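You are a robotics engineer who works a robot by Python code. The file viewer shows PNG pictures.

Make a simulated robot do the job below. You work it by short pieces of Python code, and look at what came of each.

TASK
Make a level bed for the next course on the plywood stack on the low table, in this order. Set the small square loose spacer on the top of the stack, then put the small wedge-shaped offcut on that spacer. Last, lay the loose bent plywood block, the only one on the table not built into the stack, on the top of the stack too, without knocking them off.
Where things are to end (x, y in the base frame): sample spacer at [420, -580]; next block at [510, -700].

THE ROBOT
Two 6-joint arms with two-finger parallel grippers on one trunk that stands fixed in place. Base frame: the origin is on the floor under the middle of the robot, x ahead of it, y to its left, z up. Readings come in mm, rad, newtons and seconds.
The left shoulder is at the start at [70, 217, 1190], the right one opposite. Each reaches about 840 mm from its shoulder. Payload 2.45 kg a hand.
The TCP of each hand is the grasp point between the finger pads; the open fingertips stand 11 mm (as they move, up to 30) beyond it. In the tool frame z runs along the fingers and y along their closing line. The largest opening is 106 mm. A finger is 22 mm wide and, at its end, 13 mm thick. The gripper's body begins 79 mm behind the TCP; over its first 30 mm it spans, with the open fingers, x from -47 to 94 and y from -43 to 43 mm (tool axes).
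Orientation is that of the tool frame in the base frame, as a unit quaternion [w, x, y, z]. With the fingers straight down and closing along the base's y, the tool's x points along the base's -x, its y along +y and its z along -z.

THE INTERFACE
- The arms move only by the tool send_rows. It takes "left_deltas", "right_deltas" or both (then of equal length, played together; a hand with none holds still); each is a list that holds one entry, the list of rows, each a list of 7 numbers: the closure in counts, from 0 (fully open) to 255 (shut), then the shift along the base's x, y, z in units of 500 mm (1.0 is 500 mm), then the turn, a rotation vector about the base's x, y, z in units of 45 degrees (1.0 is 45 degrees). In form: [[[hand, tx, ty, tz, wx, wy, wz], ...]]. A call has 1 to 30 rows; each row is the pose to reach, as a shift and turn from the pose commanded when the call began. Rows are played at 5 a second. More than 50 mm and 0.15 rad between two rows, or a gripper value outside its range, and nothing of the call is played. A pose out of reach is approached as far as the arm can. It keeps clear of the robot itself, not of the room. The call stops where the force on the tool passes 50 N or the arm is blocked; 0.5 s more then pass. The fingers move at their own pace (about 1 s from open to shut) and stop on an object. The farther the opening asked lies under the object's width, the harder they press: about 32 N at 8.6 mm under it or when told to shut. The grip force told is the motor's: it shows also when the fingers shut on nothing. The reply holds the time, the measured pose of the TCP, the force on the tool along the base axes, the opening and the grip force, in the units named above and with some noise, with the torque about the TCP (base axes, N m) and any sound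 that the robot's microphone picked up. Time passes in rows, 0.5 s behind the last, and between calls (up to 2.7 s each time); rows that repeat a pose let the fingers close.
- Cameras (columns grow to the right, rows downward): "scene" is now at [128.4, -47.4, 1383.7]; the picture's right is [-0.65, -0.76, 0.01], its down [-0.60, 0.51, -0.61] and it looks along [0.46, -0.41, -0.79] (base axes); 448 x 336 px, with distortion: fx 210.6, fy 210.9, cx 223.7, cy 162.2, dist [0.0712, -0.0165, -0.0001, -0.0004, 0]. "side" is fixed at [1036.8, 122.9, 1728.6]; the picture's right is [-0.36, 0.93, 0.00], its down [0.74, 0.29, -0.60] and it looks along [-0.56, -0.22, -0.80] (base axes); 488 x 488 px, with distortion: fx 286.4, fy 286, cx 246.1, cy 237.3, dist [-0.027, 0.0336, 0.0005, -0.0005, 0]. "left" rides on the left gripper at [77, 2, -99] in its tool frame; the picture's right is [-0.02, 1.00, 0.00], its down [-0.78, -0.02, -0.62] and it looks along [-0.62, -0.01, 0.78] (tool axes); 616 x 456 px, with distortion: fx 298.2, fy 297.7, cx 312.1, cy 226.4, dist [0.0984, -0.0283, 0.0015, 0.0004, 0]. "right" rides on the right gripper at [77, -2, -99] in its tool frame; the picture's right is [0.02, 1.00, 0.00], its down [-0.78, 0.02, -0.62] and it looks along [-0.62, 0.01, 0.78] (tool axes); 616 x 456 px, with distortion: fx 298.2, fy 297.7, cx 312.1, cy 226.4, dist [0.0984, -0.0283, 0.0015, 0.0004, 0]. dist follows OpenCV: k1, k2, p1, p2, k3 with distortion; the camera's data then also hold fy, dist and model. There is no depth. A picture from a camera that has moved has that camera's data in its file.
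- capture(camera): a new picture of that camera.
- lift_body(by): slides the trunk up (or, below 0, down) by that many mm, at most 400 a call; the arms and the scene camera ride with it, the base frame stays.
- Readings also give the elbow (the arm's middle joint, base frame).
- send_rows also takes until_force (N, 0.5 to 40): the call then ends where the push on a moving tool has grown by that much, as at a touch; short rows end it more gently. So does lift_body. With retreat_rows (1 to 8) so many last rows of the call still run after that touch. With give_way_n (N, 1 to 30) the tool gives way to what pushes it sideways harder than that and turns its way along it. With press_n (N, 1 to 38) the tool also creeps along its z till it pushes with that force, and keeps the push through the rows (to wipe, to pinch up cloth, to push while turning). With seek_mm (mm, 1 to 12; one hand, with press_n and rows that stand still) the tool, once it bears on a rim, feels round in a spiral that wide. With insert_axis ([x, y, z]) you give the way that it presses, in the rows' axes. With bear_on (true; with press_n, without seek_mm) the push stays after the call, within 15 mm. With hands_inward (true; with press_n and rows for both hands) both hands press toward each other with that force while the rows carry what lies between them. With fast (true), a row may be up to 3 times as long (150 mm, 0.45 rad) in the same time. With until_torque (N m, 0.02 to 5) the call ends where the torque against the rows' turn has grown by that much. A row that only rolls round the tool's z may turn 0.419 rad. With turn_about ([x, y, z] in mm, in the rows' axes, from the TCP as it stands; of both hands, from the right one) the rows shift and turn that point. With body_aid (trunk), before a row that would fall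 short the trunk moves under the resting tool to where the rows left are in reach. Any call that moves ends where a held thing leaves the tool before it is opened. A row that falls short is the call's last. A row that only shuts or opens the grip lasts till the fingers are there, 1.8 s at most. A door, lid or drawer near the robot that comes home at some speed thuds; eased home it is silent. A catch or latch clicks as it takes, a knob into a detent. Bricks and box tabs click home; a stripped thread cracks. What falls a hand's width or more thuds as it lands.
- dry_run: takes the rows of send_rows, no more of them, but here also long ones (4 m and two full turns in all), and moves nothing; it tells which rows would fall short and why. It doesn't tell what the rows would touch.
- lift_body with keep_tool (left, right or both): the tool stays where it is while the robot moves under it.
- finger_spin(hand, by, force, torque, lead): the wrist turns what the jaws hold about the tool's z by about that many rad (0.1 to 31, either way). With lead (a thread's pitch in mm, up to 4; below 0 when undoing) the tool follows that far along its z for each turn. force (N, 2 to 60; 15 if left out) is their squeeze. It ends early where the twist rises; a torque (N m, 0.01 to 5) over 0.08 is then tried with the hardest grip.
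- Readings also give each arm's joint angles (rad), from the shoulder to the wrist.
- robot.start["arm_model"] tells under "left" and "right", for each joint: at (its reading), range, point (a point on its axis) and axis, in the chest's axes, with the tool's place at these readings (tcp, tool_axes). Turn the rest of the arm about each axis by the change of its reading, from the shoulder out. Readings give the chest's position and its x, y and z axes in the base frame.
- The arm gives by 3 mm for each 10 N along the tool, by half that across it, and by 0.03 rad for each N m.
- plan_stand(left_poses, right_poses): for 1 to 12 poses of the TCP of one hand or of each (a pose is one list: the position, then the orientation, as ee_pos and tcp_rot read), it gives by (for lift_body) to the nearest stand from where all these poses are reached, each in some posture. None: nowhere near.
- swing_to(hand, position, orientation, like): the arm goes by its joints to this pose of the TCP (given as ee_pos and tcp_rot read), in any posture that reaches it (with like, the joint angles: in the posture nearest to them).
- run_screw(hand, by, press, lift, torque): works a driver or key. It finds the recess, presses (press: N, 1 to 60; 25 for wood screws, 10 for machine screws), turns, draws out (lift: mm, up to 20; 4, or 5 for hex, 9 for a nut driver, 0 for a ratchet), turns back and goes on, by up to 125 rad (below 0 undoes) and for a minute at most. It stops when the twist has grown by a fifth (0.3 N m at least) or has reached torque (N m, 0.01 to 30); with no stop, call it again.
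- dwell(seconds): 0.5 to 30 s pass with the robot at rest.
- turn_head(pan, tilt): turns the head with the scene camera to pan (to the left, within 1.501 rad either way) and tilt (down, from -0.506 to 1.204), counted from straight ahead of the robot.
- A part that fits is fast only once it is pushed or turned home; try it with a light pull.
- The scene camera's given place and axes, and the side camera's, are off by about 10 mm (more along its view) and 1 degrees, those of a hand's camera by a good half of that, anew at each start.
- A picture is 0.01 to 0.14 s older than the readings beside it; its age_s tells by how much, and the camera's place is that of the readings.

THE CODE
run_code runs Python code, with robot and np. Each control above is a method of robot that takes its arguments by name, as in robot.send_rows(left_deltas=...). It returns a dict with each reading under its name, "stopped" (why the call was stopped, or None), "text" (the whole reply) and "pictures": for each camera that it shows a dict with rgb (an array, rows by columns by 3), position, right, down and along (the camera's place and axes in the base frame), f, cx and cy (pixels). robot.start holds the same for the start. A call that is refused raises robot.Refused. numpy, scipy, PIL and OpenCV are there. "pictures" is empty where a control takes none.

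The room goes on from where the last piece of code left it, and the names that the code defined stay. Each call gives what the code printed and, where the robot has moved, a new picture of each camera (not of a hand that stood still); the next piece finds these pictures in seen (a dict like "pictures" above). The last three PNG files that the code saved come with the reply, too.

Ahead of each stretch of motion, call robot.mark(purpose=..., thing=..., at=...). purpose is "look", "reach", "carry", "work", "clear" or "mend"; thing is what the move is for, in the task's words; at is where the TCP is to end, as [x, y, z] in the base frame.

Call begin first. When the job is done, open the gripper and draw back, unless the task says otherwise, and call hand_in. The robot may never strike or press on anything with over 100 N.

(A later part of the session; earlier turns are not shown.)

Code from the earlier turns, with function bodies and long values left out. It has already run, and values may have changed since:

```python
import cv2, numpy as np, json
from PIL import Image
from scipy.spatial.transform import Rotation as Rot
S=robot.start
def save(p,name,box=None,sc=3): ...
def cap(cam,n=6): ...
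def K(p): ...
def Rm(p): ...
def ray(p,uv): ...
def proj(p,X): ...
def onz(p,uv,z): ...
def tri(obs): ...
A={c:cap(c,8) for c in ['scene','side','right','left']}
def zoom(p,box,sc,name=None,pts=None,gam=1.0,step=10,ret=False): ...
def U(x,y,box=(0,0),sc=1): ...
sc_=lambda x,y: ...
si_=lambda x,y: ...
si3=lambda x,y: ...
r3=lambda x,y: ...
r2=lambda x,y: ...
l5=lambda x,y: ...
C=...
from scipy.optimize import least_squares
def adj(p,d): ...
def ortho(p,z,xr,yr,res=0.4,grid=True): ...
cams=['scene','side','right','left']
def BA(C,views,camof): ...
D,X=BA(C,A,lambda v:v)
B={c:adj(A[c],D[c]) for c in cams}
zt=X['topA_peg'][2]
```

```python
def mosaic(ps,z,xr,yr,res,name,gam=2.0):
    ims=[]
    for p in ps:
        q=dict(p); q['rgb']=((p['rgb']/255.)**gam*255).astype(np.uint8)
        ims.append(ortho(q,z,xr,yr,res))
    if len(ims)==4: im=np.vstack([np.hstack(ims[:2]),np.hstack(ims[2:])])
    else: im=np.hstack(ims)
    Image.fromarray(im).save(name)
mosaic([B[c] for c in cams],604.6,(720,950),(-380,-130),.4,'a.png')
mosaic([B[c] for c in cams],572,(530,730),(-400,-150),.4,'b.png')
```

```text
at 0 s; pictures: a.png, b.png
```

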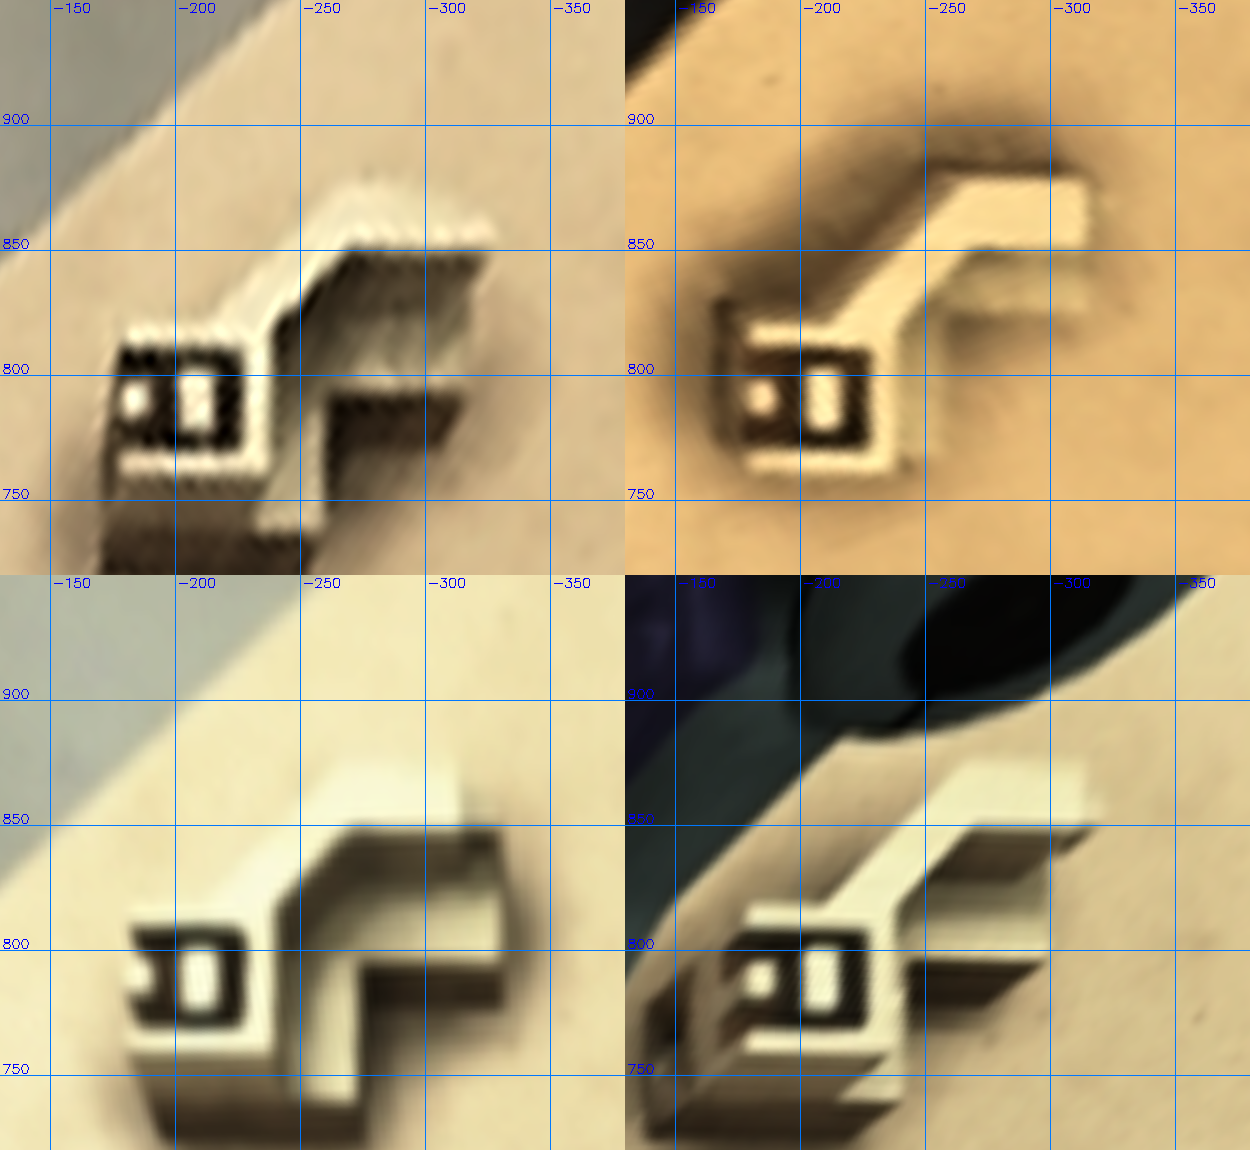

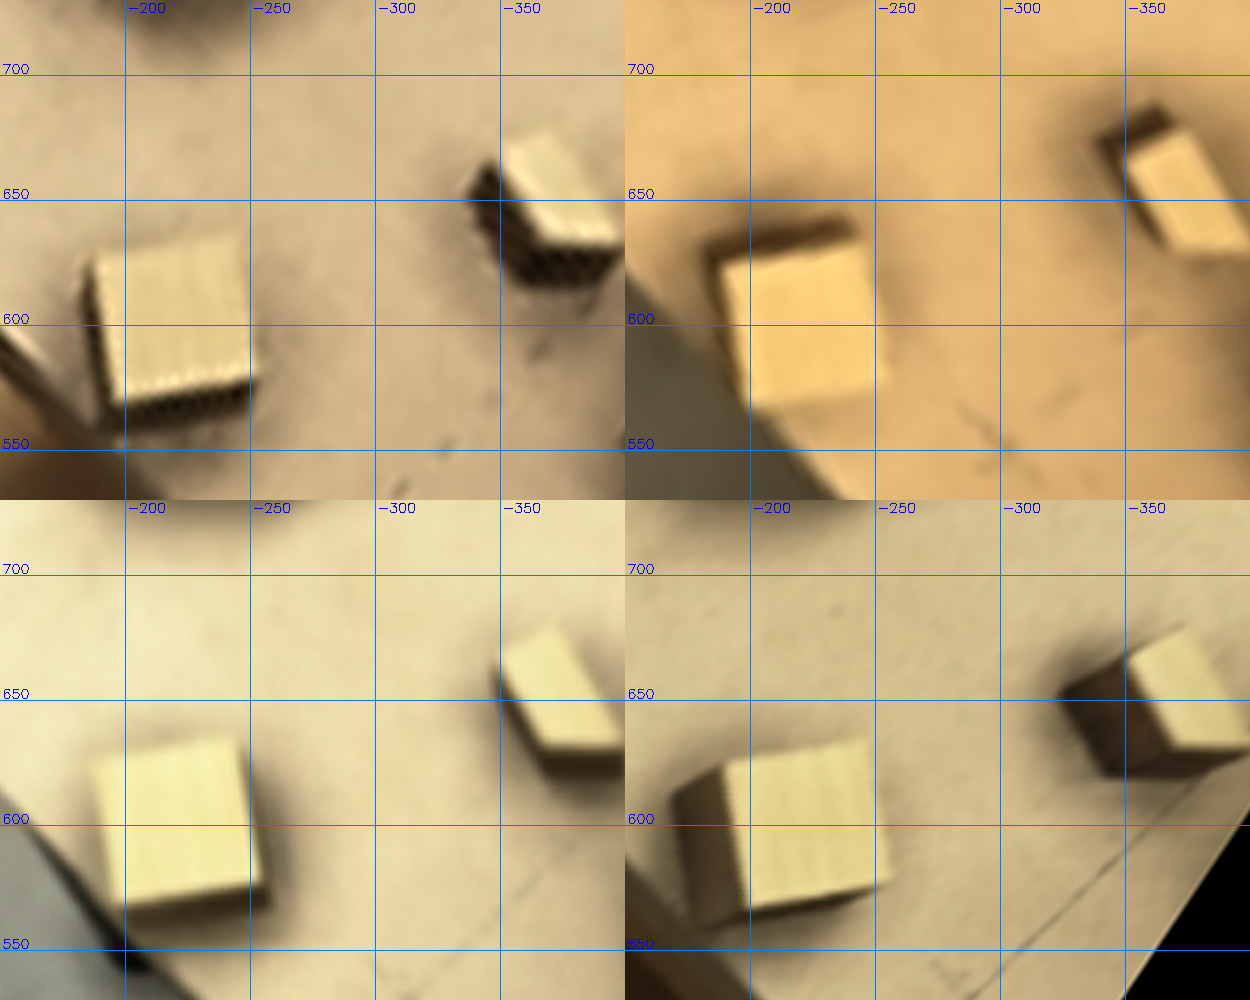

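```python
E={
'g1':dict(scene=sc_(795,322),right=r3(583,443),side=si_(508,220)),
'g2':dict(scene=sc_(795,262),right=r3(470,548),side=si_(420,241)),
'gpeg':dict(scene=sc_(722,322),right=r3(655,510),side=si_(514,265)),
'l1':dict(scene=sc_(572,425),right=r3(805,549),side=si_(535,492)),
'l2':dict(scene=sc_(643,428),right=r3(735,480),side=si_(520,436)),
'l3':dict(scene=sc_(578,371),right=r3(742,600),side=si_(460,516)),
'npeg':dict(scene=sc_(565,557),right=r3(858,440),side=si_(606,541)),
'base1':dict(scene=sc_(548,637),right=r3(886,392),side=si_(655,625)),
'base2':dict(scene=sc_(840,674),right=r3(626,85)),
'w1':dict(scene=sc_(495,586),right=r3(900,474),side=si_(626,673),left=l5(38,351)),
'w2':dict(scene=sc_(466,601),right=r3(938,475),side=si_(658,690),left=l5(107,348)),
'w3':dict(scene=sc_(425,592),right=r3(957,514),side=si_(661,732),left=l5(194,419)),
'w4':dict(scene=sc_(437,572),right=r3(930,526),side=si_(629,735),left=l5(160,441)),
}
for k,v in E.items(): print(k,*tri([(B[c],uv) for c,uv in v.items()]))
AM=S['arm_model']['right']
at=np.array(AM['at']);PT=np.array(AM['point']);AX=np.array(AM['axis']);RNG=np.array(AM['range'])
CH=np.array(S['chest position']);CA=np.array(S['chest axes']).T
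def fk(q,dz=0):
    R=np.eye(3);t=np.zeros(3);pts=[]
    for i in range(7):
        pts.append(R@PT[i]+t)
        if i==2: continue
        Ri=Rot.from_rotvec(AX[i]/np.linalg.norm(AX[i])*(q[i]-at[i])).as_matrix()
        t=t+R@(PT[i]-Ri@PT[i]);R=R@Ri
    pts.append(R@np.array(AM['tcp'])+t)
    Rt=CA@R@np.array(AM['tool_axes']).T
    return np.array(pts)@CA.T+CH+[0,0,dz],Rt
def q2R(q): return Rot.from_quat([q[1],q[2],q[3],q[0]]).as_matrix()
def R2q(R):
    q=Rot.from_matrix(R).as_quat(); return [q[3],q[0],q[1],q[2]]
def ori(yaw,lean,roll=0):
    return Rot.from_euler('z',yaw,degrees=True).as_matrix()@Rot.from_euler('y',-lean,degrees=True).as_matrix()@Rot.from_euler('x',roll,degrees=True).as_matrix()@np.diag([-1.,1,-1])
idx=[0,1,3,4,5,6]
def ik(p,R,dz,q0):
    def f(x):
        q=np.zeros(7);q[idx]=x;P,Rt=fk(q,dz)
        return np.r_[P[-1]-p,200*Rot.from_matrix(Rt@R.T).as_rotvec()]
    s=least_squares(f,np.clip(np.array(q0)[idx],RNG[idx,0]+1e-4,RNG[idx,1]-1e-4),bounds=(RNG[idx,0],RNG[idx,1]))
    q=np.zeros(7);q[idx]=s.x;return q,np.linalg.norm(s.fun)
q0=np.array(S['right_joint angles'])
print(fk(q0))
def rep(name,p,R,dzs,q0=q0):
    for dz in dzs:
        q,e=ik(np.array(p,float),R,dz,q0);P,_=fk(q,dz)
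        print(name,dz,'err %.1f'%e,'q',[round(a,2) for a in q[idx].tolist()],'elb',P[3],'wr',P[5])
dzs=[0,-100,-200,-300,-400,-500]
rep('spacer',[606,-221,555],ori(10,0),dzs)
rep('spacer20',[606,-221,555],ori(10,20),dzs)
rep('wedge',[658,-375,555],ori(30,0),dzs)
rep('wedge20',[658,-375,555],ori(30,25),dzs)
rep('block',[805,-209,585],ori(0,40),dzs)
rep('place',[420,-580,970],ori(-35,0),dzs)
```

```text
g1 [ 450.4 -523.6  929.4] [array([-0.4,  0.4]), array([-0.7,  0.3]), array([-0.1, -0.2])]
g2 [ 496.3 -576.8  931.1] [array([ 0. , -1.5]), array([ 4.7, -4.5]), array([-1.3, -0.2])]
gpeg [ 485.7 -498.2  922.4] [array([0.5, 0.1]), array([1.3, 0.6]), array([-0.3, -0. ])]
l1 [ 588.5 -456.7  777.8] [array([-0.3,  0.2]), array([-0.9,  0.3]), array([ 0.2, -0.1])]
l2 [ 545.2 -497.6  777.2] [array([0.5, 0.8]), array([-0.7,  2.6]), array([ 0.4, -0.1])]
l3 [ 630.  -500.7  779.2] [array([-0.1,  0.4]), array([0.2, 0.3]), array([-0.4, -0.2])]
npeg [ 559.1 -430.1  667.7] [array([ 0.7, -1.1]), array([-1.4,  0.4]), array([1.9, 0.7])]
base1 [ 567.1 -413.2  546.7] [array([ 0. , -0.2]), array([-0.2, -0.1]), array([0.2, 0.1])]
base2 [ 362.9 -591.   542.3] [array([-0.2, -0.1]), array([-0.3, -0.5])]
w1 [ 629.7 -400.4  572.9] [array([-0.1, -0. ]), array([-0.2,  0.1]), array([0.3, 0.4]), array([-1.2, -0.3])]
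w2 [ 631.5 -368.   571.8] [array([0. , 0.6]), array([-0.6,  0.6]), array([ 0.2, -0.2]), array([0.1, 0.7])]
w3 [ 666.5 -347.2  573.2] [array([ 0.1, -0.1]), array([0.4, 0. ]), array([-0.3, -0.1]), array([ 0.5, -0. ])]
w4 [ 678.8 -371.   572.8] [array([ 0.2, -0.2]), array([ 0.5, -0.3]), array([-0.2, -0. ]), array([0.5, 0.1])]
(array([[  70.5, -147.8, 1189.4],
       [  71.2, -216.8, 1189.4],
       [  52.8, -291. , 1235.7],
       [  37.3, -463.6, 1354.9],
       [ 138.6, -451.2, 1388.4],
       [ 342.5, -377.1, 1419.9],
       [ 343.2, -377. , 1364.9],
       [ 345.2, -376.6, 1202.9]]), array([[-1.,  0.,  0.],
       [ 0.,  1.,  0.],
       [-0.,  0., -1.]]))
spacer 0 err 43.4 q [0.78, 0.01, 0.19, 0.01, -0.84, -0.18] elb [ 301.6 -218.6  998.8] wr [ 551.1 -220.5  792.4]
spacer -100 err 0.0 q [0.88, 0.02, 0.3, 0.01, -1.18, -0.18] elb [ 319.2 -219.   922.3] wr [ 606. -221.  772.]
spacer -200 err 155.4 q [-1.09, 2.57, 1.67, 0.78, 0.28, 1.69] elb [ 307.5 -376.6 1079.1] wr [ 456.4 -374.3  791.6]
spacer -300 err 137.0 q [-0.79, 2.57, 1.85, 2.86, -0.22, -0.37] elb [ 271.2 -377.  1043.6] wr [ 458.8 -342.7  782. ]
spacer -400 err 125.2 q [-0.59, 2.57, 1.85, 2.86, -0.43, -0.32] elb [ 236.8 -377.3  979.8] wr [ 472.6 -342.7  760.7]
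spacer -500 err 126.1 q [-0.4, 2.57, 1.83, 2.86, -0.62, -0.27] elb [ 196.3 -377.7  908.2] wr [ 473.6 -346.1  744. ]
spacer20 0 err 7.8 q [0.72, 0.03, 0.19, 0.16, -0.55, -0.3] elb [ 288.8 -224.6  984.4] wr [ 524.4 -233.   762.5]
spacer20 -100 err 0.0 q [0.41, 0.04, 1.04, 0.11, -1.1, -0.21] elb [ 216.7 -228.6  828.4] wr [ 532.9 -233.8  758.9]
spacer20 -200 err 0.0 q [0.39, 0.06, 1.38, 0.11, -1.42, -0.17] elb [ 210.8 -232.   725.4] wr [ 532.9 -233.8  758.9]
spacer20 -300 err 100.1 q [-0.87, 2.57, 1.84, 1.4, 0.16, 1.05] elb [ 282.7 -376.8 1027.6] wr [ 450.1 -343.6  752.5]
spacer20 -400 err 88.5 q [-0.59, 2.57, 1.95, 2.86, -0.12, -0.36] elb [ 236.  -377.3  980.5] wr [ 450.7 -325.1  743.9]
spacer20 -500 err 87.1 q [-0.38, 2.57, 1.93, 2.86, -0.34, -0.31] elb [ 191.9 -377.7  910.7] wr [ 455.5 -328.5  729.2]
wedge 0 err 90.1 q [0.8, 0.22, 0.19, 0.17, -0.76, -0.76] elb [ 300.4 -278.6 1007.6] wr [ 548.6 -345.5  810.7]
wedge -100 err 46.4 q [0.94, 0.24, 0.19, 0.15, -1.0, -0.77] elb [ 323.5 -284.9  944. ] wr [ 596.8 -358.5  786.6]
wedge -200 err 15.9 q [1.11, 0.26, 0.19, 0.12, -1.26, -0.78] elb [ 342.4 -289.9  886.7] wr [ 636.  -369.   775.5]
wedge -300 err 0.0 q [1.15, 0.27, 0.42, 0.11, -1.58, -0.76] elb [ 345.4 -294.8  799. ] wr [ 658. -375.  772.]
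wedge -400 err 85.1 q [-0.82, 2.57, 1.36, 2.86, -0.7, -0.8] elb [ 275.3 -376.9  938.2] wr [ 546.  -426.9  767.8]
wedge -500 err 86.5 q [-0.66, 2.57, 1.31, 2.86, -0.89, -0.78] elb [ 249.  -377.2  868.5] wr [ 547.  -434.6  755.6]
wedge20 0 err 66.5 q [0.73, 0.28, 0.19, 0.73, -0.56, -1.17] elb [ 284.1 -295.8  994.7] wr [ 514.5 -381.1  784. ]
wedge20 -100 err 15.9 q [0.87, 0.33, 0.19, 0.67, -0.81, -1.12] elb [ 306.4 -309.7  929.7] wr [ 561.  -410.2  756.7]
wedge20 -200 err 0.0 q [0.7, 0.39, 0.78, 0.62, -1.22, -0.86] elb [ 271.7 -328.3  797.5] wr [ 578.6 -420.8  751.6]
wedge20 -300 err 0.0 q [0.7, 0.45, 1.07, 0.64, -1.48, -0.71] elb [ 267.5 -344.8  703.6] wr [ 578.6 -420.8  751.6]
wedge20 -400 err 0.0 q [0.82, 0.49, 1.18, 0.65, -1.69, -0.63] elb [ 285.3 -353.7  631.8] wr [ 578.6 -420.8  751.6]
wedge20 -500 err 39.2 q [-0.6, 2.57, 1.46, 2.86, -0.61, -0.73] elb [ 237.6 -377.3  879.1] wr [ 530.8 -409.7  745.7]
block 0 err 113.5 q [0.81, -0.0, 0.19, -0.02, -0.22, 0.03] elb [ 307.7 -214.  1006.4] wr [ 563.7 -210.8  808.2]
block -100 err 58.1 q [0.93, -0.0, 0.19, -0.02, -0.35, 0.03] elb [ 327.6 -213.6  935.5] wr [ 605.2 -210.1  768.8]
block -200 err 15.7 q [1.08, -0.0, 0.19, -0.02, -0.54, 0.02] elb [ 347.7 -213.2  875.4] wr [ 646.9 -209.3  751.9]
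block -300 err 0.0 q [1.03, -0.0, 0.59, -0.01, -0.93, 0.02] elb [ 342.  -213.1  762.4] wr [ 665.5 -209.   751.2]
block -400 err 0.0 q [1.1, -0.0, 0.79, -0.01, -1.19, 0.01] elb [ 349.6 -213.   680.3] wr [ 665.5 -209.   751.2]
block -500 err 181.3 q [-0.64, 2.57, 1.61, 1.37, 0.34, 1.24] elb [ 245.2 -377.2  872.3] wr [ 513.2 -383.6  690.7]
place 0 err 0.4 q [-0.01, 1.57, 1.45, 1.57, -1.57, 0.5] elb [ 103.6 -514.1 1189.3] wr [ 420.6 -580.1 1187. ]
place -100 err 0.0 q [-0.03, 1.86, 1.4, 1.86, -1.59, 0.45] elb [ 106.1 -501.9 1172.7] wr [ 420. -580. 1187.]
place -200 err 0.0 q [-0.1, 2.13, 1.23, 2.14, -1.65, 0.33] elb [ 119.2 -467.9 1144.6] wr [ 420. -580. 1187.]
place -300 err 0.0 q [-0.25, 2.36, 0.89, 2.36, -1.82, 0.15] elb [ 153.7 -424.6 1088. ] wr [ 420. -580. 1187.]
place -400 err 19.0 q [-0.41, 2.52, 0.46, 2.47, -2.01, -0.03] elb [ 196.8 -389.1  999.1] wr [ 403.4 -563.2 1177.6]
place -500 err 71.2 q [-0.32, 2.57, 0.37, 2.48, -2.01, -0.06] elb [ 179.9 -377.8  916.7] wr [ 349.1 -545.7 1135.9]
at 0 s; pictures: none, as the robot has not moved
```

```python
qd=np.array([.8,.5,0,1.0,.5,-1.3,0])
qo=qd.copy();qo[6]=2.5
qn=qd.copy();qn[6]=-2.5
dzs=[0,-100,-150,-200,-250,-300]
rep('spacer',[606,-221,565],ori(10,0),dzs,qd)
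rep('sp place',[420,-580,975],ori(-48,0),dzs,qd)
rep('sp place hi',[420,-580,1040],ori(-48,0),dzs,qd)
rep('wedge',[658,-375,565],ori(-150,0),dzs,qo)
rep('block',[790,-209,600],ori(0,35),[-200,-250,-300,-350],qd)
rep('bl place',[547,-670,1015],ori(-95,35),dzs,qd)
rep('bl place20',[470,-675,1015],ori(20,35),dzs,qd)
print(tri([(B['scene'],sc_(557,455)),(B['side'],si_(440,680))]))
for nm,p,R in [('sp',[606,-221,565],ori(10,0)),('w',[658,-375,565],ori(-150,0)),('b',[790,-209,600],ori(0,35)),('b30',[790,-209,600],ori(0,30)),('bp',[547,-670,1015],ori(-95,35))]:
    print(nm,robot.plan_stand(right_poses=[list(map(float,p))+list(map(float,R2q(R)))])['text'])
```

```text
spacer 0 err 38.4 q [0.8, 0.01, 0.19, 0.01, -0.87, -0.18] elb [ 304.5 -218.7 1002.3] wr [ 557.  -220.6  799.6]
spacer -100 err 0.0 q [0.81, 0.02, 0.47, 0.01, -1.27, -0.18] elb [ 306.3 -219.2  904.6] wr [ 606. -221.  782.]
spacer -150 err 0.0 q [0.7, 0.02, 0.81, 0.01, -1.51, -0.18] elb [ 286.  -219.9  831.3] wr [ 606. -221.  782.]
spacer -200 err 0.0 q [0.68, 0.02, 0.99, 0.01, -1.68, -0.18] elb [ 282.2 -220.4  777.5] wr [ 606. -221.  782.]
spacer -250 err 0.0 q [0.7, 0.02, 1.12, 0.02, -1.82, -0.17] elb [ 286.1 -220.7  731.5] wr [ 606. -221.  782.]
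spacer -300 err 0.0 q [0.75, 0.02, 1.2, 0.02, -1.95, -0.17] elb [ 295.2 -221.   691.2] wr [ 606. -221.  782.]
sp place 0 err 0.4 q [0.01, 1.57, 1.45, 1.57, -1.58, 0.72] elb [ 103.6 -514.1 1189.7] wr [ 420.6 -580.1 1192. ]
sp place -100 err 6.0 q [0.49, 1.38, 1.43, 1.31, -2.01, 0.69] elb [ 126.5 -508.6 1053.9] wr [ 411.8 -578.4 1190.3]
sp place -150 err 20.9 q [0.53, 1.48, 1.46, 1.41, -2.01, 0.72] elb [ 113.8 -512.7 1029.9] wr [ 391.6 -574.3 1184.6]
sp place -200 err 38.3 q [0.57, 1.56, 1.48, 1.49, -2.01, 0.73] elb [ 100.6 -514.1 1002.9] wr [ 368.9 -569.5 1175.5]
sp place -250 err 0.0 q [-0.17, 2.27, 1.07, 2.27, -1.73, 0.47] elb [ 134.2 -444.6 1122.7] wr [ 420. -580. 1192.]
sp place -300 err 0.0 q [-0.26, 2.38, 0.87, 2.38, -1.83, 0.37] elb [ 156.5 -422.4 1089.1] wr [ 420. -580. 1192.]
sp place hi 0 err 0.0 q [0.4, 1.38, 1.43, 1.32, -1.94, 0.69] elb [ 123.7 -508.3 1147.9] wr [ 420. -580. 1257.]
sp place hi -100 err 25.8 q [0.54, 1.5, 1.47, 1.43, -2.01, 0.72] elb [ 109.9 -513.4 1087.2] wr [ 385.  -572.9 1247.3]
sp place hi -150 err 0.0 q [-0.12, 2.18, 1.18, 2.19, -1.68, 0.53] elb [ 123.8 -459.6 1205.8] wr [ 420. -580. 1257.]
sp place hi -200 err 0.0 q [-0.19, 2.3, 1.02, 2.3, -1.75, 0.44] elb [ 139.8 -438.  1178.7] wr [ 420. -580. 1257.]
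sp place hi -250 err 0.0 q [-0.3, 2.41, 0.79, 2.41, -1.87, 0.33] elb [ 166.  -415.7 1141.7] wr [ 420. -580. 1257.]
sp place hi -300 err 5.4 q [-0.44, 2.49, 0.48, 2.48, -2.01, 0.2] elb [ 201.1 -395.7 1090.8] wr [ 415.2 -575.1 1254.5]
wedge 0 err 85.1 q [0.81, 0.22, 0.19, 0.17, -0.78, 2.38] elb [ 302.8 -279.3 1010.8] wr [ 553.6 -346.9  817.5]
wedge -100 err 42.8 q [0.96, 0.24, 0.19, 0.15, -1.03, 2.37] elb [ 325.7 -285.5  948.1] wr [ 601.2 -359.7  795. ]
wedge -150 err 26.6 q [1.04, 0.25, 0.19, 0.13, -1.16, 2.37] elb [ 335.6 -288.1  919.1] wr [ 621.8 -365.3  788.8]
wedge -200 err 13.6 q [1.12, 0.26, 0.19, 0.11, -1.28, 2.37] elb [ 344.  -290.4  891.2] wr [ 639.2 -370.   784.8]
wedge -250 err 3.4 q [1.2, 0.27, 0.19, 0.1, -1.4, 2.36] elb [ 350.7 -292.2  864.1] wr [ 653.2 -373.8  782.5]
wedge -300 err 0.0 q [1.14, 0.28, 0.46, 0.11, -1.62, 2.38] elb [ 344.5 -295.6  796.8] wr [ 658. -375.  782.]
block -200 err 6.9 q [1.12, -0.0, 0.19, -0.01, -0.69, 0.02] elb [ 352.4 -213.2  887.7] wr [ 656.8 -209.1  777.5]
block -250 err 0.0 q [1.05, -0.0, 0.49, -0.01, -0.93, 0.02] elb [ 344.2 -213.2  817.4] wr [ 665.5 -209.   777.7]
block -300 err 0.0 q [1.03, -0.0, 0.67, -0.01, -1.1, 0.01] elb [ 342.1 -213.1  762.8] wr [ 665.5 -209.   777.7]
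block -350 err 0.0 q [1.07, -0.0, 0.76, -0.01, -1.22, 0.01] elb [ 346.5 -213.   722.6] wr [ 665.5 -209.   777.7]
bl place 0 err 0.0 q [1.02, 0.68, 0.87, -0.2, -1.7, 1.05] elb [ 285.  -402.8 1093.6] wr [ 557.9 -546.  1192.7]
bl place -100 err 0.0 q [1.29, 0.65, 0.77, -0.36, -1.79, 0.92] elb [ 308.  -395.6 1052. ] wr [ 557.9 -546.  1192.7]
bl place -150 err 0.0 q [1.48, 0.62, 0.64, -0.48, -1.78, 0.87] elb [ 316.6 -387.6 1045.9] wr [ 557.9 -546.  1192.7]
bl place -200 err 0.0 q [1.78, 0.58, 0.31, -0.65, -1.7, 0.88] elb [ 311.2 -376.5 1069.1] wr [ 557.9 -546.  1192.7]
bl place -250 err 11.5 q [1.94, 0.55, 0.19, -0.74, -1.67, 0.87] elb [ 298.7 -370.6 1058. ] wr [ 545.  -537.1 1186.4]
bl place -300 err 26.0 q [2.02, 0.53, 0.19, -0.78, -1.67, 0.83] elb [ 291.3 -365.2 1027.2] wr [ 529.6 -525.9 1176.4]
bl place20 0 err 1.4 q [0.01, 1.57, 0.97, 2.08, -1.24, -1.03] elb [ 103.6 -514.1 1189.8] wr [ 354.4 -718.9 1193. ]
bl place20 -100 err 0.0 q [0.82, 1.31, 0.9, 1.38, -1.72, -0.91] elb [ 149.3 -504.  1059.6] wr [ 353.  -717.5 1192.7]
bl place20 -150 err 0.0 q [1.22, 1.18, 0.8, 1.02, -1.91, -0.96] elb [ 190.5 -490.9 1028.2] wr [ 353.  -717.5 1192.7]
bl place20 -200 err 0.0 q [1.62, 1.05, 0.61, 0.62, -2.0, -1.07] elb [ 219.4 -474.  1026.3] wr [ 353.  -717.5 1192.7]
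bl place20 -250 err 3.4 q [2.15, 0.94, 0.19, 0.13, -1.9, -1.19] elb [ 205.2 -455.3 1060.3] wr [ 350.4 -713.5 1191.2]
bl place20 -300 err 18.5 q [2.25, 0.89, 0.19, 0.05, -1.91, -1.15] elb [ 199.6 -447.3 1030.4] wr [ 338.7 -696.7 1182.9]
(array([ 700.5, -538.3,  598.9]), [array([-0.2,  0.2]), array([-0.3, -0.2])])
sp by: -300.0
w by: None
b by: None
b30 by: None
bp by: 0.0
at 0 s; pictures: scene, side
```

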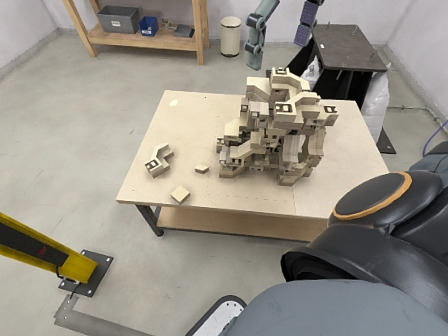

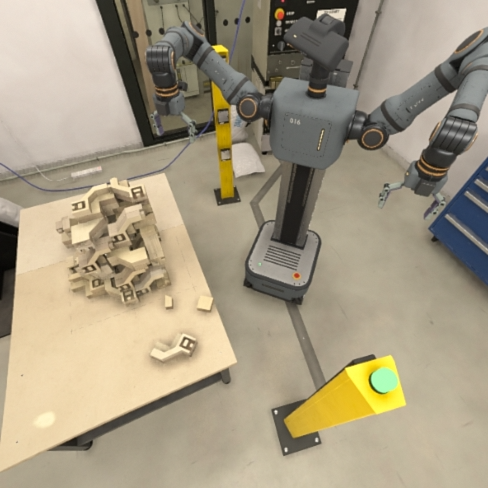

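```python
def ps(*pl): return robot.plan_stand(right_poses=[list(map(float,p))+list(map(float,R2q(R))) for p,R in pl])['text']
for l in [0,10,20,30,40]: print('sp',l,ps(([606,-221,565],ori(10,l))))
for l in [0,5,10,20,30]: print('w',l,ps(([658,-375,565],ori(-150,-l))),ps(([658,-375,565],ori(30,l))))
for l in [35,40,45,50,55,60]: print('b',l,ps(([790,-209,600],ori(0,l))))
for y in [-48,-3,42,-93,-138]:print('spp',y,ps(([420,-580,975],ori(y,0))),ps(([420,-580,975],ori(y,-10))),ps(([420,-580,975],ori(y,10))))
cur_p=np.array(S['right_ee_pos']);cur_R=q2R(S['right_tcp_rot'])
def row(p,R,g,p0,R0):
    return [float(g)]+list(map(float,(np.array(p)-p0)/500))+list(map(float,Rot.from_matrix(R@R0.T).as_rotvec()/(np.pi/4)))
for p,R in [([606,-221,565],ori(10,0)),([658,-375,565],ori(-150,0)),([790,-209,600],ori(0,35)),([606,-221,900],ori(10,0)),([658,-375,900],ori(-150,0)),([790,-209,950],ori(0,35)),([420,-580,975],ori(-48,0))]:
    print(p,robot.dry_run(right_deltas=[[row(p,R,0,cur_p,cur_R)]])['text'])
```

```text
sp 0 by: -300.0
sp 10 by: -300.0
sp 20 by: -300.0
sp 30 by: -200.0
sp 40 by: -200.0
w 0 by: None by: None
w 5 by: None by: None
w 10 by: -400.0 by: -400.0
w 20 by: -400.0 by: -400.0
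w 30 by: -400.0 by: -400.0
b 35 by: None
b 40 by: -400.0
b 45 by: -400.0
b 50 by: -400.0
b 55 by: -400.0
b 60 by: -500.0
spp -48 by: 0.0 by: 0.0 by: -200.0
spp -3 by: 0.0 by: 0.0 by: -200.0
spp 42 by: 0.0 by: 0.0 by: -200.0
spp -93 by: 0.0 by: 0.0 by: 0.0
spp -138 by: 0.0 by: -200.0 by: 0.0
[606, -221, 565] right hand would fall short: row 1 (row 1: joint 2 at its end (1 is at the shoulder); short by 456.0 mm and 0.122 rad; the last pose is in reach with the trunk moved by -200.0 mm; with body_aid the robot looks for a place from which the rows are in reach)
[658, -375, 565] right hand would fall short: row 1 (row 1: joint 2 at its end (1 is at the shoulder); short by 383.0 mm and 1.414 rad; the last pose is in reach with the trunk moved by -300.0 mm; with body_aid the robot looks for a place from which the rows are in reach)
[790, -209, 600] right hand would fall short: row 1 (row 1: joint 2 at its end (1 is at the shoulder); short by 535.0 mm and 0.419 rad; the last pose is in reach with the trunk moved by -250.0 mm; with body_aid the robot looks for a place from which the rows are in reach)
[606, -221, 900] right hand would fall short: row 1 (row 1: joint 2 at its end (1 is at the shoulder); short by 302.0 mm and 0.14 rad; the last pose is in reach with the trunk moved by 50.0 mm; with body_aid the robot looks for a place from which the rows are in reach)
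[658, -375, 900] right hand would fall short: row 1 (row 1: joint 2 at its end (1 is at the shoulder); short by 238.0 mm and 1.449 rad; another posture of the arm reaches the last pose; with body_aid the robot looks for a place from which the rows are in reach)
[790, -209, 950] right hand would fall short: row 1 (row 1: joint 2 at its end (1 is at the shoulder); short by 413.0 mm and 0.471 rad; another posture of the arm reaches the last pose; with body_aid the robot looks for a place from which the rows are in reach)
[420, -580, 975] right hand would fall short: row 1 (row 1: joint 5 at its end (1 is at the shoulder); short by 211.0 mm and 0.541 rad; another posture of the arm reaches the last pose; with body_aid the robot looks for a place from which the rows are in reach)
at 0 s; pictures: scene, side
```

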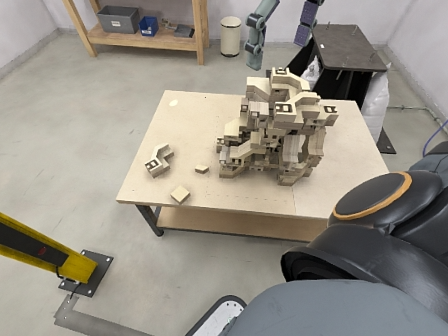

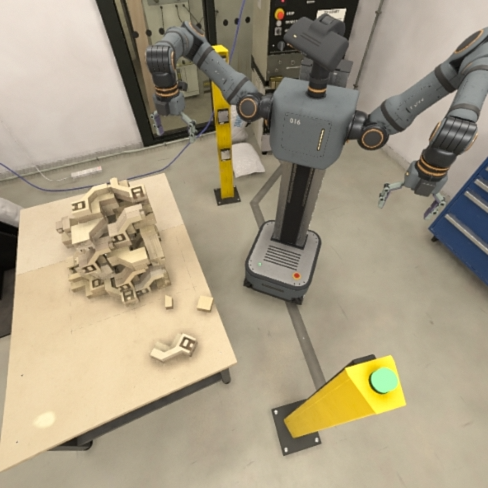

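```python
Tt=Rot.from_rotvec([-0.0063,0.0107,0]).as_matrix()
_P,_R=fk(q0); Toff=cur_p-Tt@_P[-1]
fk0=fk
def fk(q,dz=0):
    P,R=fk0(q,dz); return P@Tt.T+Toff,Tt@R
print(Toff,np.degrees(Rot.from_matrix(fk(q0)[1]@cur_R.T).as_rotvec()))
uu=np.array([.749,.663]);vv=np.array([.663,-.749])
BOX=[((-200,160),(660,1050),(540,680)),((-200,142),(690,1000),(540,782)),((-200,60),(675,1000),(540,932)),((-230,-20),(655,945),(540,960))]
def dstack(p):
    c=np.array([p[:2]@uu,p[:2]@vv,p[2]])
    return min(np.linalg.norm([max(b[i][0]-c[i],0,c[i]-b[i][1]) for i in range(3)]) for b in BOX)
def clear(q,dz):
    P,R=fk(q,dz)
    seg=lambda a,b:min(dstack(a+(b-a)*t) for t in np.linspace(0,1,12))
    return np.array([seg(P[1],P[3]),seg(P[3],P[5]),seg(P[5],P[7]),dstack(P[7]+R@[94,0,-95])])
for p,l in [([590,-222,920],12),([580,-222,930],18)]:
    q1,e=ik(np.array(p,float),ori(10,l),0,qd);print(q1.round(2).tolist(),e)
    for t in np.linspace(0,1,9):
        q=q0+(q1-q0)*t;P,R=fk(q);print(P[-1],R[:,2],P[3],clear(q,0))
rep('sp',[606,-221,567],ori(10,-7),[-200,-230],qd)
rep('sp',[606,-221,625],ori(10,-7),[-200,-230],qd)
rep('spp',[420,-575,1025],ori(-48,-7),[170,200],qd)
rep('spp',[420,-575,1025],ori(42,-7),[170,200],qd)
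rep('w',[658,-375,572],ori(-150,-7),[-200,-230,-260],qo)
for uv in [r2(372,372),r2(396,455),r2(912,387),r2(875,468),r2(300,455),r2(345,538),r2(985,467),r2(928,553)]:
    o,d=ray(A['right'],uv);o=cur_R.T@(o-cur_p);d=cur_R.T@d
    print(o+d*(np.sign(d[1])*53-o[1])/d[1])
zoom(A['right'],(130,165,220,285),8,'a.png');zoom(A['right'],(420,175,510,295),8,'b.png')
```

```text
[-0.9 -0.4  1.3] [0.1 0.  0.1]
[0.59, 0.08, 0.0, 1.64, 0.13, -2.01, -0.13] 1.8222132422577315
[ 357.2 -369.5 1202.8] [ 0. -0. -1.] [  51.  -455.5 1358.6] [478.7 478.  284.2 394.7]
[ 392.9 -405.  1174.2] [ 0.1 -0.  -1. ] [  74.5 -490.3 1294.4] [412.5 411.3 237.3 337.1]
[ 431.4 -428.3 1137.8] [ 0.2 -0.  -1. ] [ 103.7 -506.1 1225.3] [337.8 337.8 193.5 278. ]
[ 470.4 -436.8 1095.6] [ 0.2  0.  -1. ] [ 136.8 -501.9 1156.3] [272.1 272.1 159.6 220.3]
[ 507.6 -428.4 1050.2] [ 0.3  0.  -1. ] [ 171.3 -477.8 1092.3] [226.2 225.1 124.9 168.6]
[ 540.6 -401.8 1005.5] [ 0.3  0.  -1. ] [ 204.7 -435.6 1037.4] [208.  195.5 108.6 139.3]
[ 566.9 -357.   965.7] [ 0.3  0.  -1. ] [ 234.1 -378.1  995.5] [219.5 186.4 136.  141.7]
[ 584.4 -295.9  935.4] [ 0.3  0.  -1. ] [ 256.7 -309.1  968.9] [253.5 219.2 191.5 170.4]
[ 590.7 -222.1  919.1] [ 0.2  0.  -1. ] [ 270.4 -233.4  959.2] [308.5 273.1 244.3 232.1]
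[0.51, 0.11, 0.0, 1.79, 0.18, -1.98, -0.11] 6.98537319940859e-12
[ 357.2 -369.5 1202.8] [ 0. -0. -1.] [  51.  -455.5 1358.6] [478.7 478.  284.2 394.7]
[ 390.6 -399.8 1169.5] [ 0.1 -0.  -1. ] [  75.1 -490.  1295.3] [413.2 411.7 235.5 335.9]
[ 427.3 -417.3 1130.6] [ 0.2 -0.  -1. ] [ 103.5 -506.  1226.8] [339.1 339.1 191.3 276.7]
[ 464.7 -420.5 1088.6] [ 0.2  0.  -1. ] [ 134.5 -502.5 1157.6] [273.8 273.8 159.7 220.2]
[ 500.4 -408.6 1046.1] [ 0.3  0.  -1. ] [ 165.9 -479.6 1092.4] [228.1 227.8 127.7 172. ]
[ 531.8 -381.6 1005.9] [ 0.3  0.  -0.9] [ 195.5 -439.  1035.4] [210.6 201.4 118.7 147.5]
[ 556.8 -340.1  971.2] [ 0.3  0.  -0.9] [ 221.1 -383.2  990.4] [223.5 194.6 146.4 153.6]
[ 573.4 -286.   944.9] [ 0.3  0.  -0.9] [ 240.4 -316.   960.1] [258.9 223.3 196.3 179. ]
[ 580. -222.  930.] [ 0.3  0.1 -1. ] [ 251.9 -241.7  946.4] [310.7 274.8 249.7 232.6]
sp -200 err 0.0 q [0.78, 0.02, 0.85, -0.0, -1.74, -0.18] elb [ 308.6 -215.3  797.3] wr [ 632.  -216.4  782.3]
sp -230 err 0.0 q [0.78, 0.02, 0.94, -0.0, -1.83, -0.18] elb [ 308.6 -215.7  767.7] wr [ 632.  -216.4  782.3]
sp -200 err 0.0 q [0.79, 0.02, 1.01, -0.0, -1.91, -0.18] elb [ 310.8 -215.9  799.9] wr [ 632.  -216.4  840.3]
sp -230 err 0.0 q [0.81, 0.02, 1.06, -0.0, -1.99, -0.18] elb [ 314.8 -216.2  775.3] wr [ 632.  -216.4  840.3]
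spp 170 err 0.0 q [0.16, 1.15, 1.26, 1.2, -1.69, 0.57] elb [ 134.7 -480.7 1247.3] wr [ 437.7 -594.6 1240.3]
spp 200 err 0.0 q [0.17, 1.08, 1.21, 1.13, -1.66, 0.53] elb [ 138.8 -471.8 1259.8] wr [ 437.7 -594.6 1240.3]
spp 170 err 0.0 q [0.08, 1.18, 1.4, 1.09, -1.65, -0.88] elb [ 124.4 -484.  1251.2] wr [ 439.6 -557.3 1240.3]
spp 200 err 0.0 q [0.09, 1.1, 1.36, 1.0, -1.62, -0.91] elb [ 127.3 -474.2 1260.5] wr [ 439.6 -557.3 1240.3]
w -200 err 0.0 q [0.97, 0.31, 0.48, 0.27, -1.37, 2.34] elb [ 330.5 -299.8  852.3] wr [ 635.1 -388.3  787.3]
w -230 err 0.0 q [0.93, 0.32, 0.64, 0.28, -1.49, 2.37] elb [ 323.6 -303.7  813.5] wr [ 635.1 -388.3  787.3]
w -260 err 0.0 q [0.92, 0.33, 0.74, 0.29, -1.59, 2.39] elb [ 321.7 -307.   782.8] wr [ 635.1 -388.3  787.3]
[  9.9 -53.    9.9]
[-12.7 -53.   10.1]
[18.1 53.  -5.5]
[-3.1 53.  -3.5]
[ 13.5 -53.  -22.7]
[ -9.4 -53.  -19.5]
[ 20.5  53.  -31.4]
[ -1.1  53.  -28.8]
at 0 s; pictures: a.png, b.png
```

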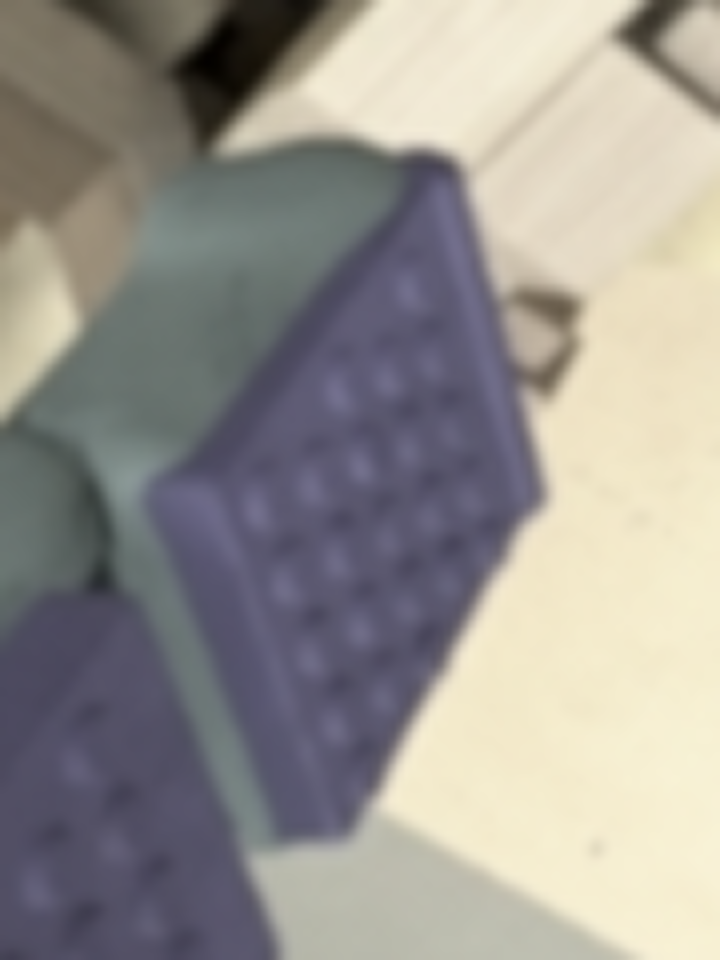

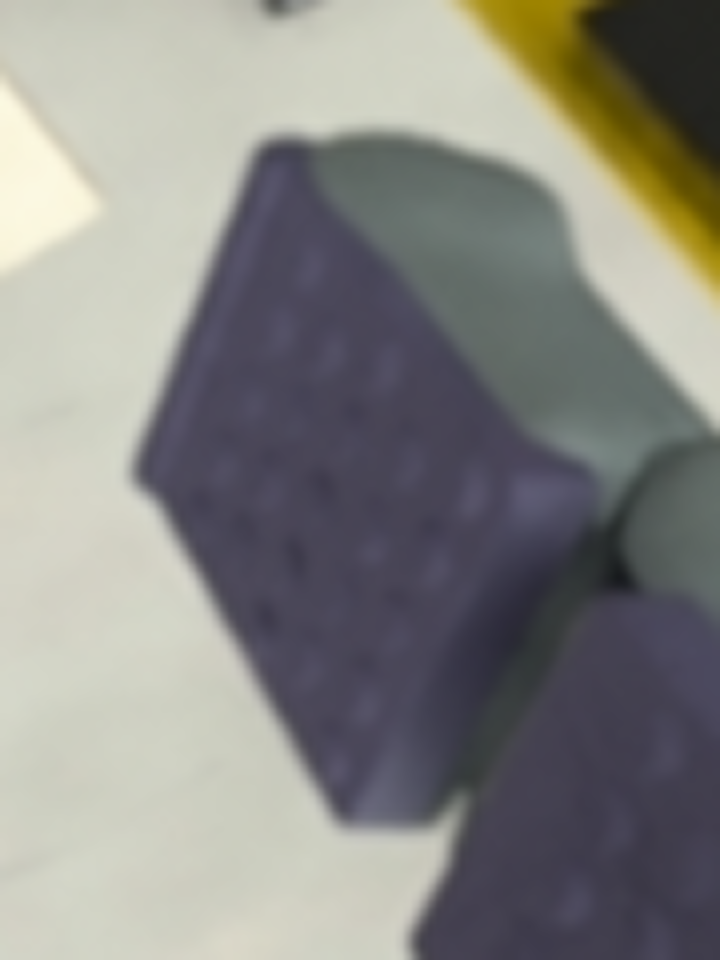

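```python
V={'scene':A['scene'],'side':A['side'],'right':A['right'],'left':A['left']}
POSE={'right':(cur_p.copy(),cur_R.copy())}
def show(r):
    global last
    last=r
    print('stop',r['stopped'],'t',r['time_s']);
    for k in ['right_ee_pos','right_tcp_rot','right_wrist_force','right_moment','right_finger_gap','right_gripper_force','right_joint angles','chest position']:
        if k in r: print(' ',k,np.array(r[k]).tolist())
def grab(name,n=6):
    V[name]=cap('right',n)
    r=robot.capture(camera='right')
    POSE[name]=(np.array(r['right_ee_pos']),q2R(r['right_tcp_rot'])) if 'right_ee_pos' in r else (np.array(last['right_ee_pos']),q2R(last['right_tcp_rot']))
robot.mark(purpose='reach',thing='small square loose spacer',at=[606,-221,567])
cmd_p=np.array([585.,-222,925]);cmd_R=ori(10,18)
q1,e=ik(cmd_p,cmd_R,0,qd)
r=robot.swing_to(hand='right',position=cmd_p.tolist(),orientation=list(map(float,R2q(cmd_R))),like=q1.tolist())
show(r);print(r['text'])
grab('right1')
```

```text
Traceback (most recent call last):
  File "code10", line 17, in <module>
    r=robot.swing_to(hand='right',position=cmd_p.tolist(),orientation=list(map(float,R2q(cmd_R))),like=q1.tolist())
Refused: it found no way there; nothing moved
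at 0 s; pictures: scene, side
```

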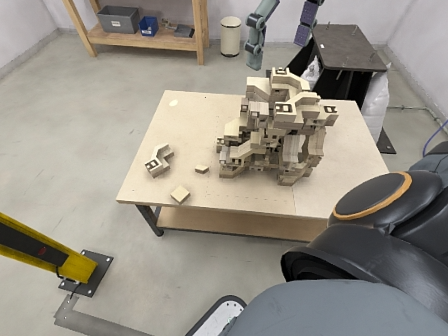

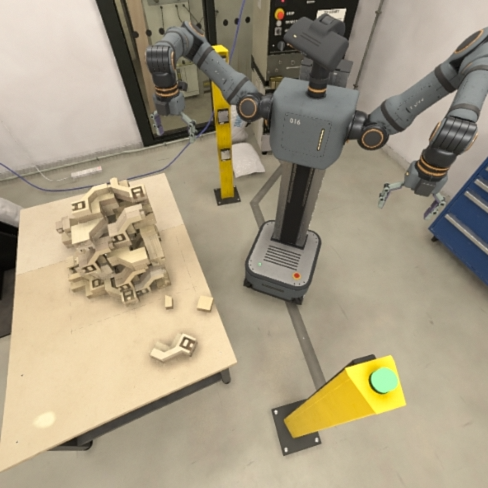

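```python
for p,l in [([585,-222,925],18),([600,-225,880],15),([600,-230,900],22),([590,-230,860],12),([600,-260,880],15)]:
    p=np.array(p,float);R=ori(10,l)
    q1,e=ik(p,R,0,qd)
    cl=np.min([clear(q0+(q1-q0)*t,0) for t in np.linspace(0,1,15)],0)
    d=(p-cur_p)/np.linalg.norm(p-cur_p)
    dev=max(np.linalg.norm(np.cross(fk(q0+(q1-q0)*t)[0][-1]-cur_p,d)) for t in np.linspace(0,1,15))
    print(p,l,q1.round(2).tolist(),round(e,1),cl,round(dev),robot.dry_run(right_deltas=[[row(p,R,0,cur_p,cur_R)]])['text'])
```

```text
[ 585. -222.  925.] 18 [0.52, 0.1, 0.0, 1.76, 0.17, -1.96, -0.11] 0.0 [210.5 191.7 116.5 143.8] 121 right hand would fall short: row 1 (row 1: joint 2 at its end (1 is at the shoulder); short by 232.0 mm and 0.209 rad; another posture of the arm reaches the last pose; with body_aid the robot looks for a place from which the rows are in reach)
[ 600. -225.  880.] 15 [0.52, 0.09, 0.0, 1.61, 0.14, -1.86, -0.14] 0.0 [210.5 175.7 101.8 118.8] 136 right hand would fall short: row 1 (row 1: joint 2 at its end (1 is at the shoulder); short by 264.0 mm and 0.192 rad; another posture of the arm reaches the last pose; with body_aid the robot looks for a place from which the rows are in reach)
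[ 600. -230.  900.] 22 [0.47, 0.14, 0.0, 1.73, 0.21, -1.8, -0.11] 0.0 [212.4 184.5 113.4 130.4] 117 right hand would fall short: row 1 (row 1: joint 2 at its end (1 is at the shoulder); short by 236.0 mm and 0.227 rad; another posture of the arm reaches the last pose; with body_aid the robot looks for a place from which the rows are in reach)
[ 590. -230.  860.] 12 [0.5, 0.1, 0.0, 1.58, 0.14, -1.86, -0.15] 0.0 [211.4 171.3  92.  111.8] 139 right hand would fall short: row 1 (row 1: joint 2 at its end (1 is at the shoulder); short by 267.0 mm and 0.175 rad; another posture of the arm reaches the last pose; with body_aid the robot looks for a place from which the rows are in reach)
[ 600. -260.  880.] 15 [0.52, 0.2, 0.0, 1.59, 0.25, -1.84, -0.14] 0.0 [210.4 172.8  97.1 111.6] 126 right hand would fall short: row 1 (row 1: joint 2 at its end (1 is at the shoulder); short by 232.0 mm and 0.175 rad; another posture of the arm reaches the last pose; with body_aid the robot looks for a place from which the rows are in reach)
at 0 s; pictures: scene, side
```

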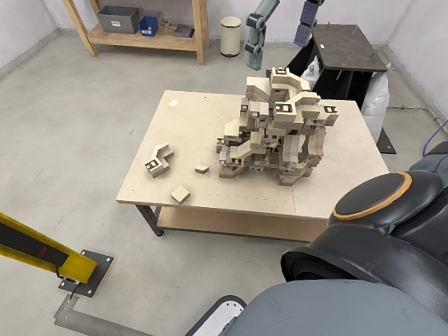

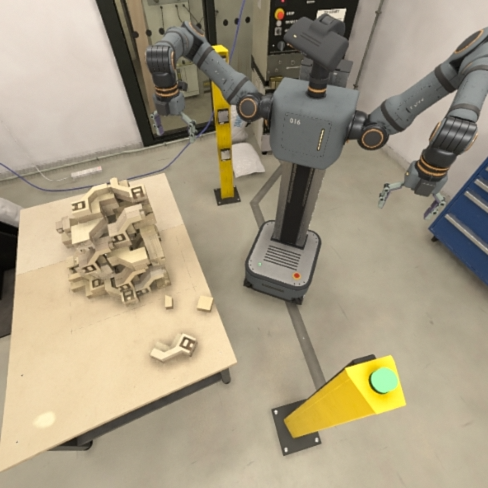

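```python
robot.mark(purpose='reach',thing='small square loose spacer',at=[606,-221,567])
cmd_p=np.array([600.,-225,905]);cmd_R=ori(10,22)
q1,e=ik(cmd_p,cmd_R,0,qd)
r=robot.swing_to(hand='right',position=cmd_p.tolist(),orientation=list(map(float,R2q(cmd_R))),like=q1.tolist())
show(r);print(r['text'])
grab('right1')
```

```text
Traceback (most recent call last):
  File "code12", line 5, in <module>
    r=robot.swing_to(hand='right',position=cmd_p.tolist(),orientation=list(map(float,R2q(cmd_R))),like=q1.tolist())
Refused: it found no way there; nothing moved
at 0 s; pictures: scene, side
```

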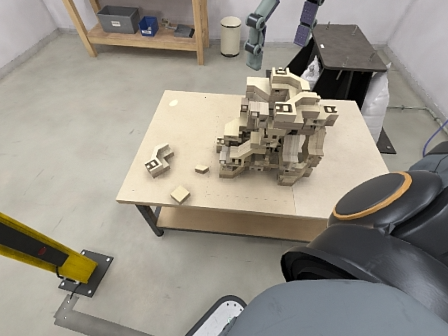

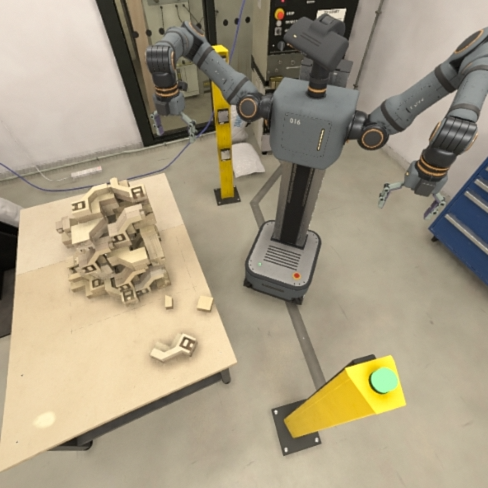

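```python
robot.mark(purpose='reach',thing='small square loose spacer',at=[606,-221,567])
for p,l in [([560,-225,920],25),([600,-270,920],22),([610,-225,980],32),([610,-280,990],32),([640,-260,1050],40),([600,-340,1020],32)]:
    p=np.array(p,float);R=ori(10,l)
    q1,e=ik(p,R,0,qd)
    cl=np.min([clear(q0+(q1-q0)*t,0) for t in np.linspace(0,1,15)],0)
    print(p,l,q1.round(2).tolist(),round(e,1),cl)
    if e>0.5 or cl.min()<108: continue
    try:
        r=robot.swing_to(hand='right',position=p.tolist(),orientation=list(map(float,R2q(R))),like=q1.tolist())
    except robot.Refused as ex:
        print('refused',ex);continue
    cmd_p,cmd_R=p,R
    show(r);print(r['text']);grab('right1');break
```

```text
[ 560. -225.  920.] 25 [0.35, 0.17, 0.0, 1.96, 0.26, -1.86, -0.06] 0.0 [217.3 202.1 123.6 151.3]
refused it found no way there; nothing moved
[ 600. -270.  920.] 22 [0.5, 0.29, 0.0, 1.73, 0.36, -1.82, -0.09] 0.0 [211.3 184.3 115.5 131.7]
refused it found no way there; nothing moved
[ 610. -225.  980.] 32 [0.53, 0.17, 0.0, 1.87, 0.27, -1.82, -0.06] 0.0 [210.  201.4 147.1 162.5]
refused it found no way there; nothing moved
[ 610. -280.  990.] 32 [0.54, 0.4, 0.0, 1.84, 0.5, -1.78, -0.01] 0.0 [209.6 198.1 149.5 160.9]
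refused it found no way there; nothing moved
[ 640. -260. 1050.] 40 [0.66, 0.33, 0.0, 1.82, 0.44, -1.75, -0.02] 0.0 [205.  201.4 180.  184. ]
refused it found no way there; nothing moved
[ 600. -340. 1020.] 32 [0.56, 0.66, 0.0, 1.81, 0.77, -1.73, 0.02] 0.0 [207.3 195.3 157.8 158.5]
refused it found no way there; nothing moved
at 0 s; pictures: scene, side
```

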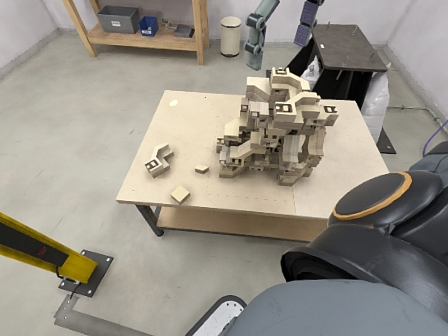

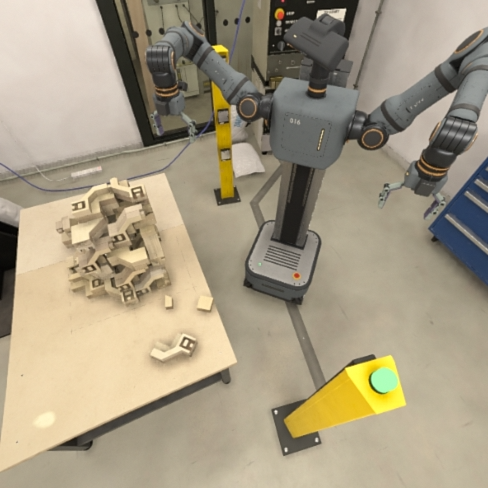

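```python
p=np.array([600.,-225,905]);R=ori(10,22)
q1,e=ik(p,R,0,qd)
for n in [10,12,15,20,30]:
    rows=[]
    for t in np.linspace(0,1,n+1)[1:]:
        P,Rt=fk(q0+(q1-q0)*t);rows.append(row(P[-1],Rt,0,cur_p,cur_R))
    r=robot.dry_run(right_deltas=[rows]);print(n,r['text'])
print(r.keys())
```

```text
10 right hand would fall short: row 8, 9, 10 (row 8: joint 2 at its end (1 is at the shoulder); short by 31.0 mm and 0.0 rad; another posture of the arm reaches the last pose; with body_aid the robot looks for a place from which the rows are in reach)
12 right hand would fall short: row 9, 10, 11, 12 (row 9: joint 2 at its end (1 is at the shoulder); short by 5.0 mm and 0.0 rad; another posture of the arm reaches the last pose; with body_aid the robot looks for a place from which the rows are in reach)
15 right hand would fall short: row 12, 13, 14, 15 (row 12: joint 2 at its end (1 is at the shoulder); short by 31.0 mm and 0.0 rad; another posture of the arm reaches the last pose; with body_aid the robot looks for a place from which the rows are in reach)
20 right hand would fall short: row 15, 16, 17, 18, 19, 20 (row 15: joint 2 at its end (1 is at the shoulder); short by 5.0 mm and 0.0 rad; another posture of the arm reaches the last pose; with body_aid the robot looks for a place from which the rows are in reach)
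30 right hand would fall short: row 23, 24, 25, 26, 27, 28, 29, 30 (row 23: joint 2 at its end (1 is at the shoulder); short by 13.0 mm and 0.0 rad; another posture of the arm reaches the last pose; with body_aid the robot looks for a place from which the rows are in reach)
dict_keys(['stopped', 'text', 'right hand would fall short', 'pictures'])
at 0 s; pictures: scene, side
```

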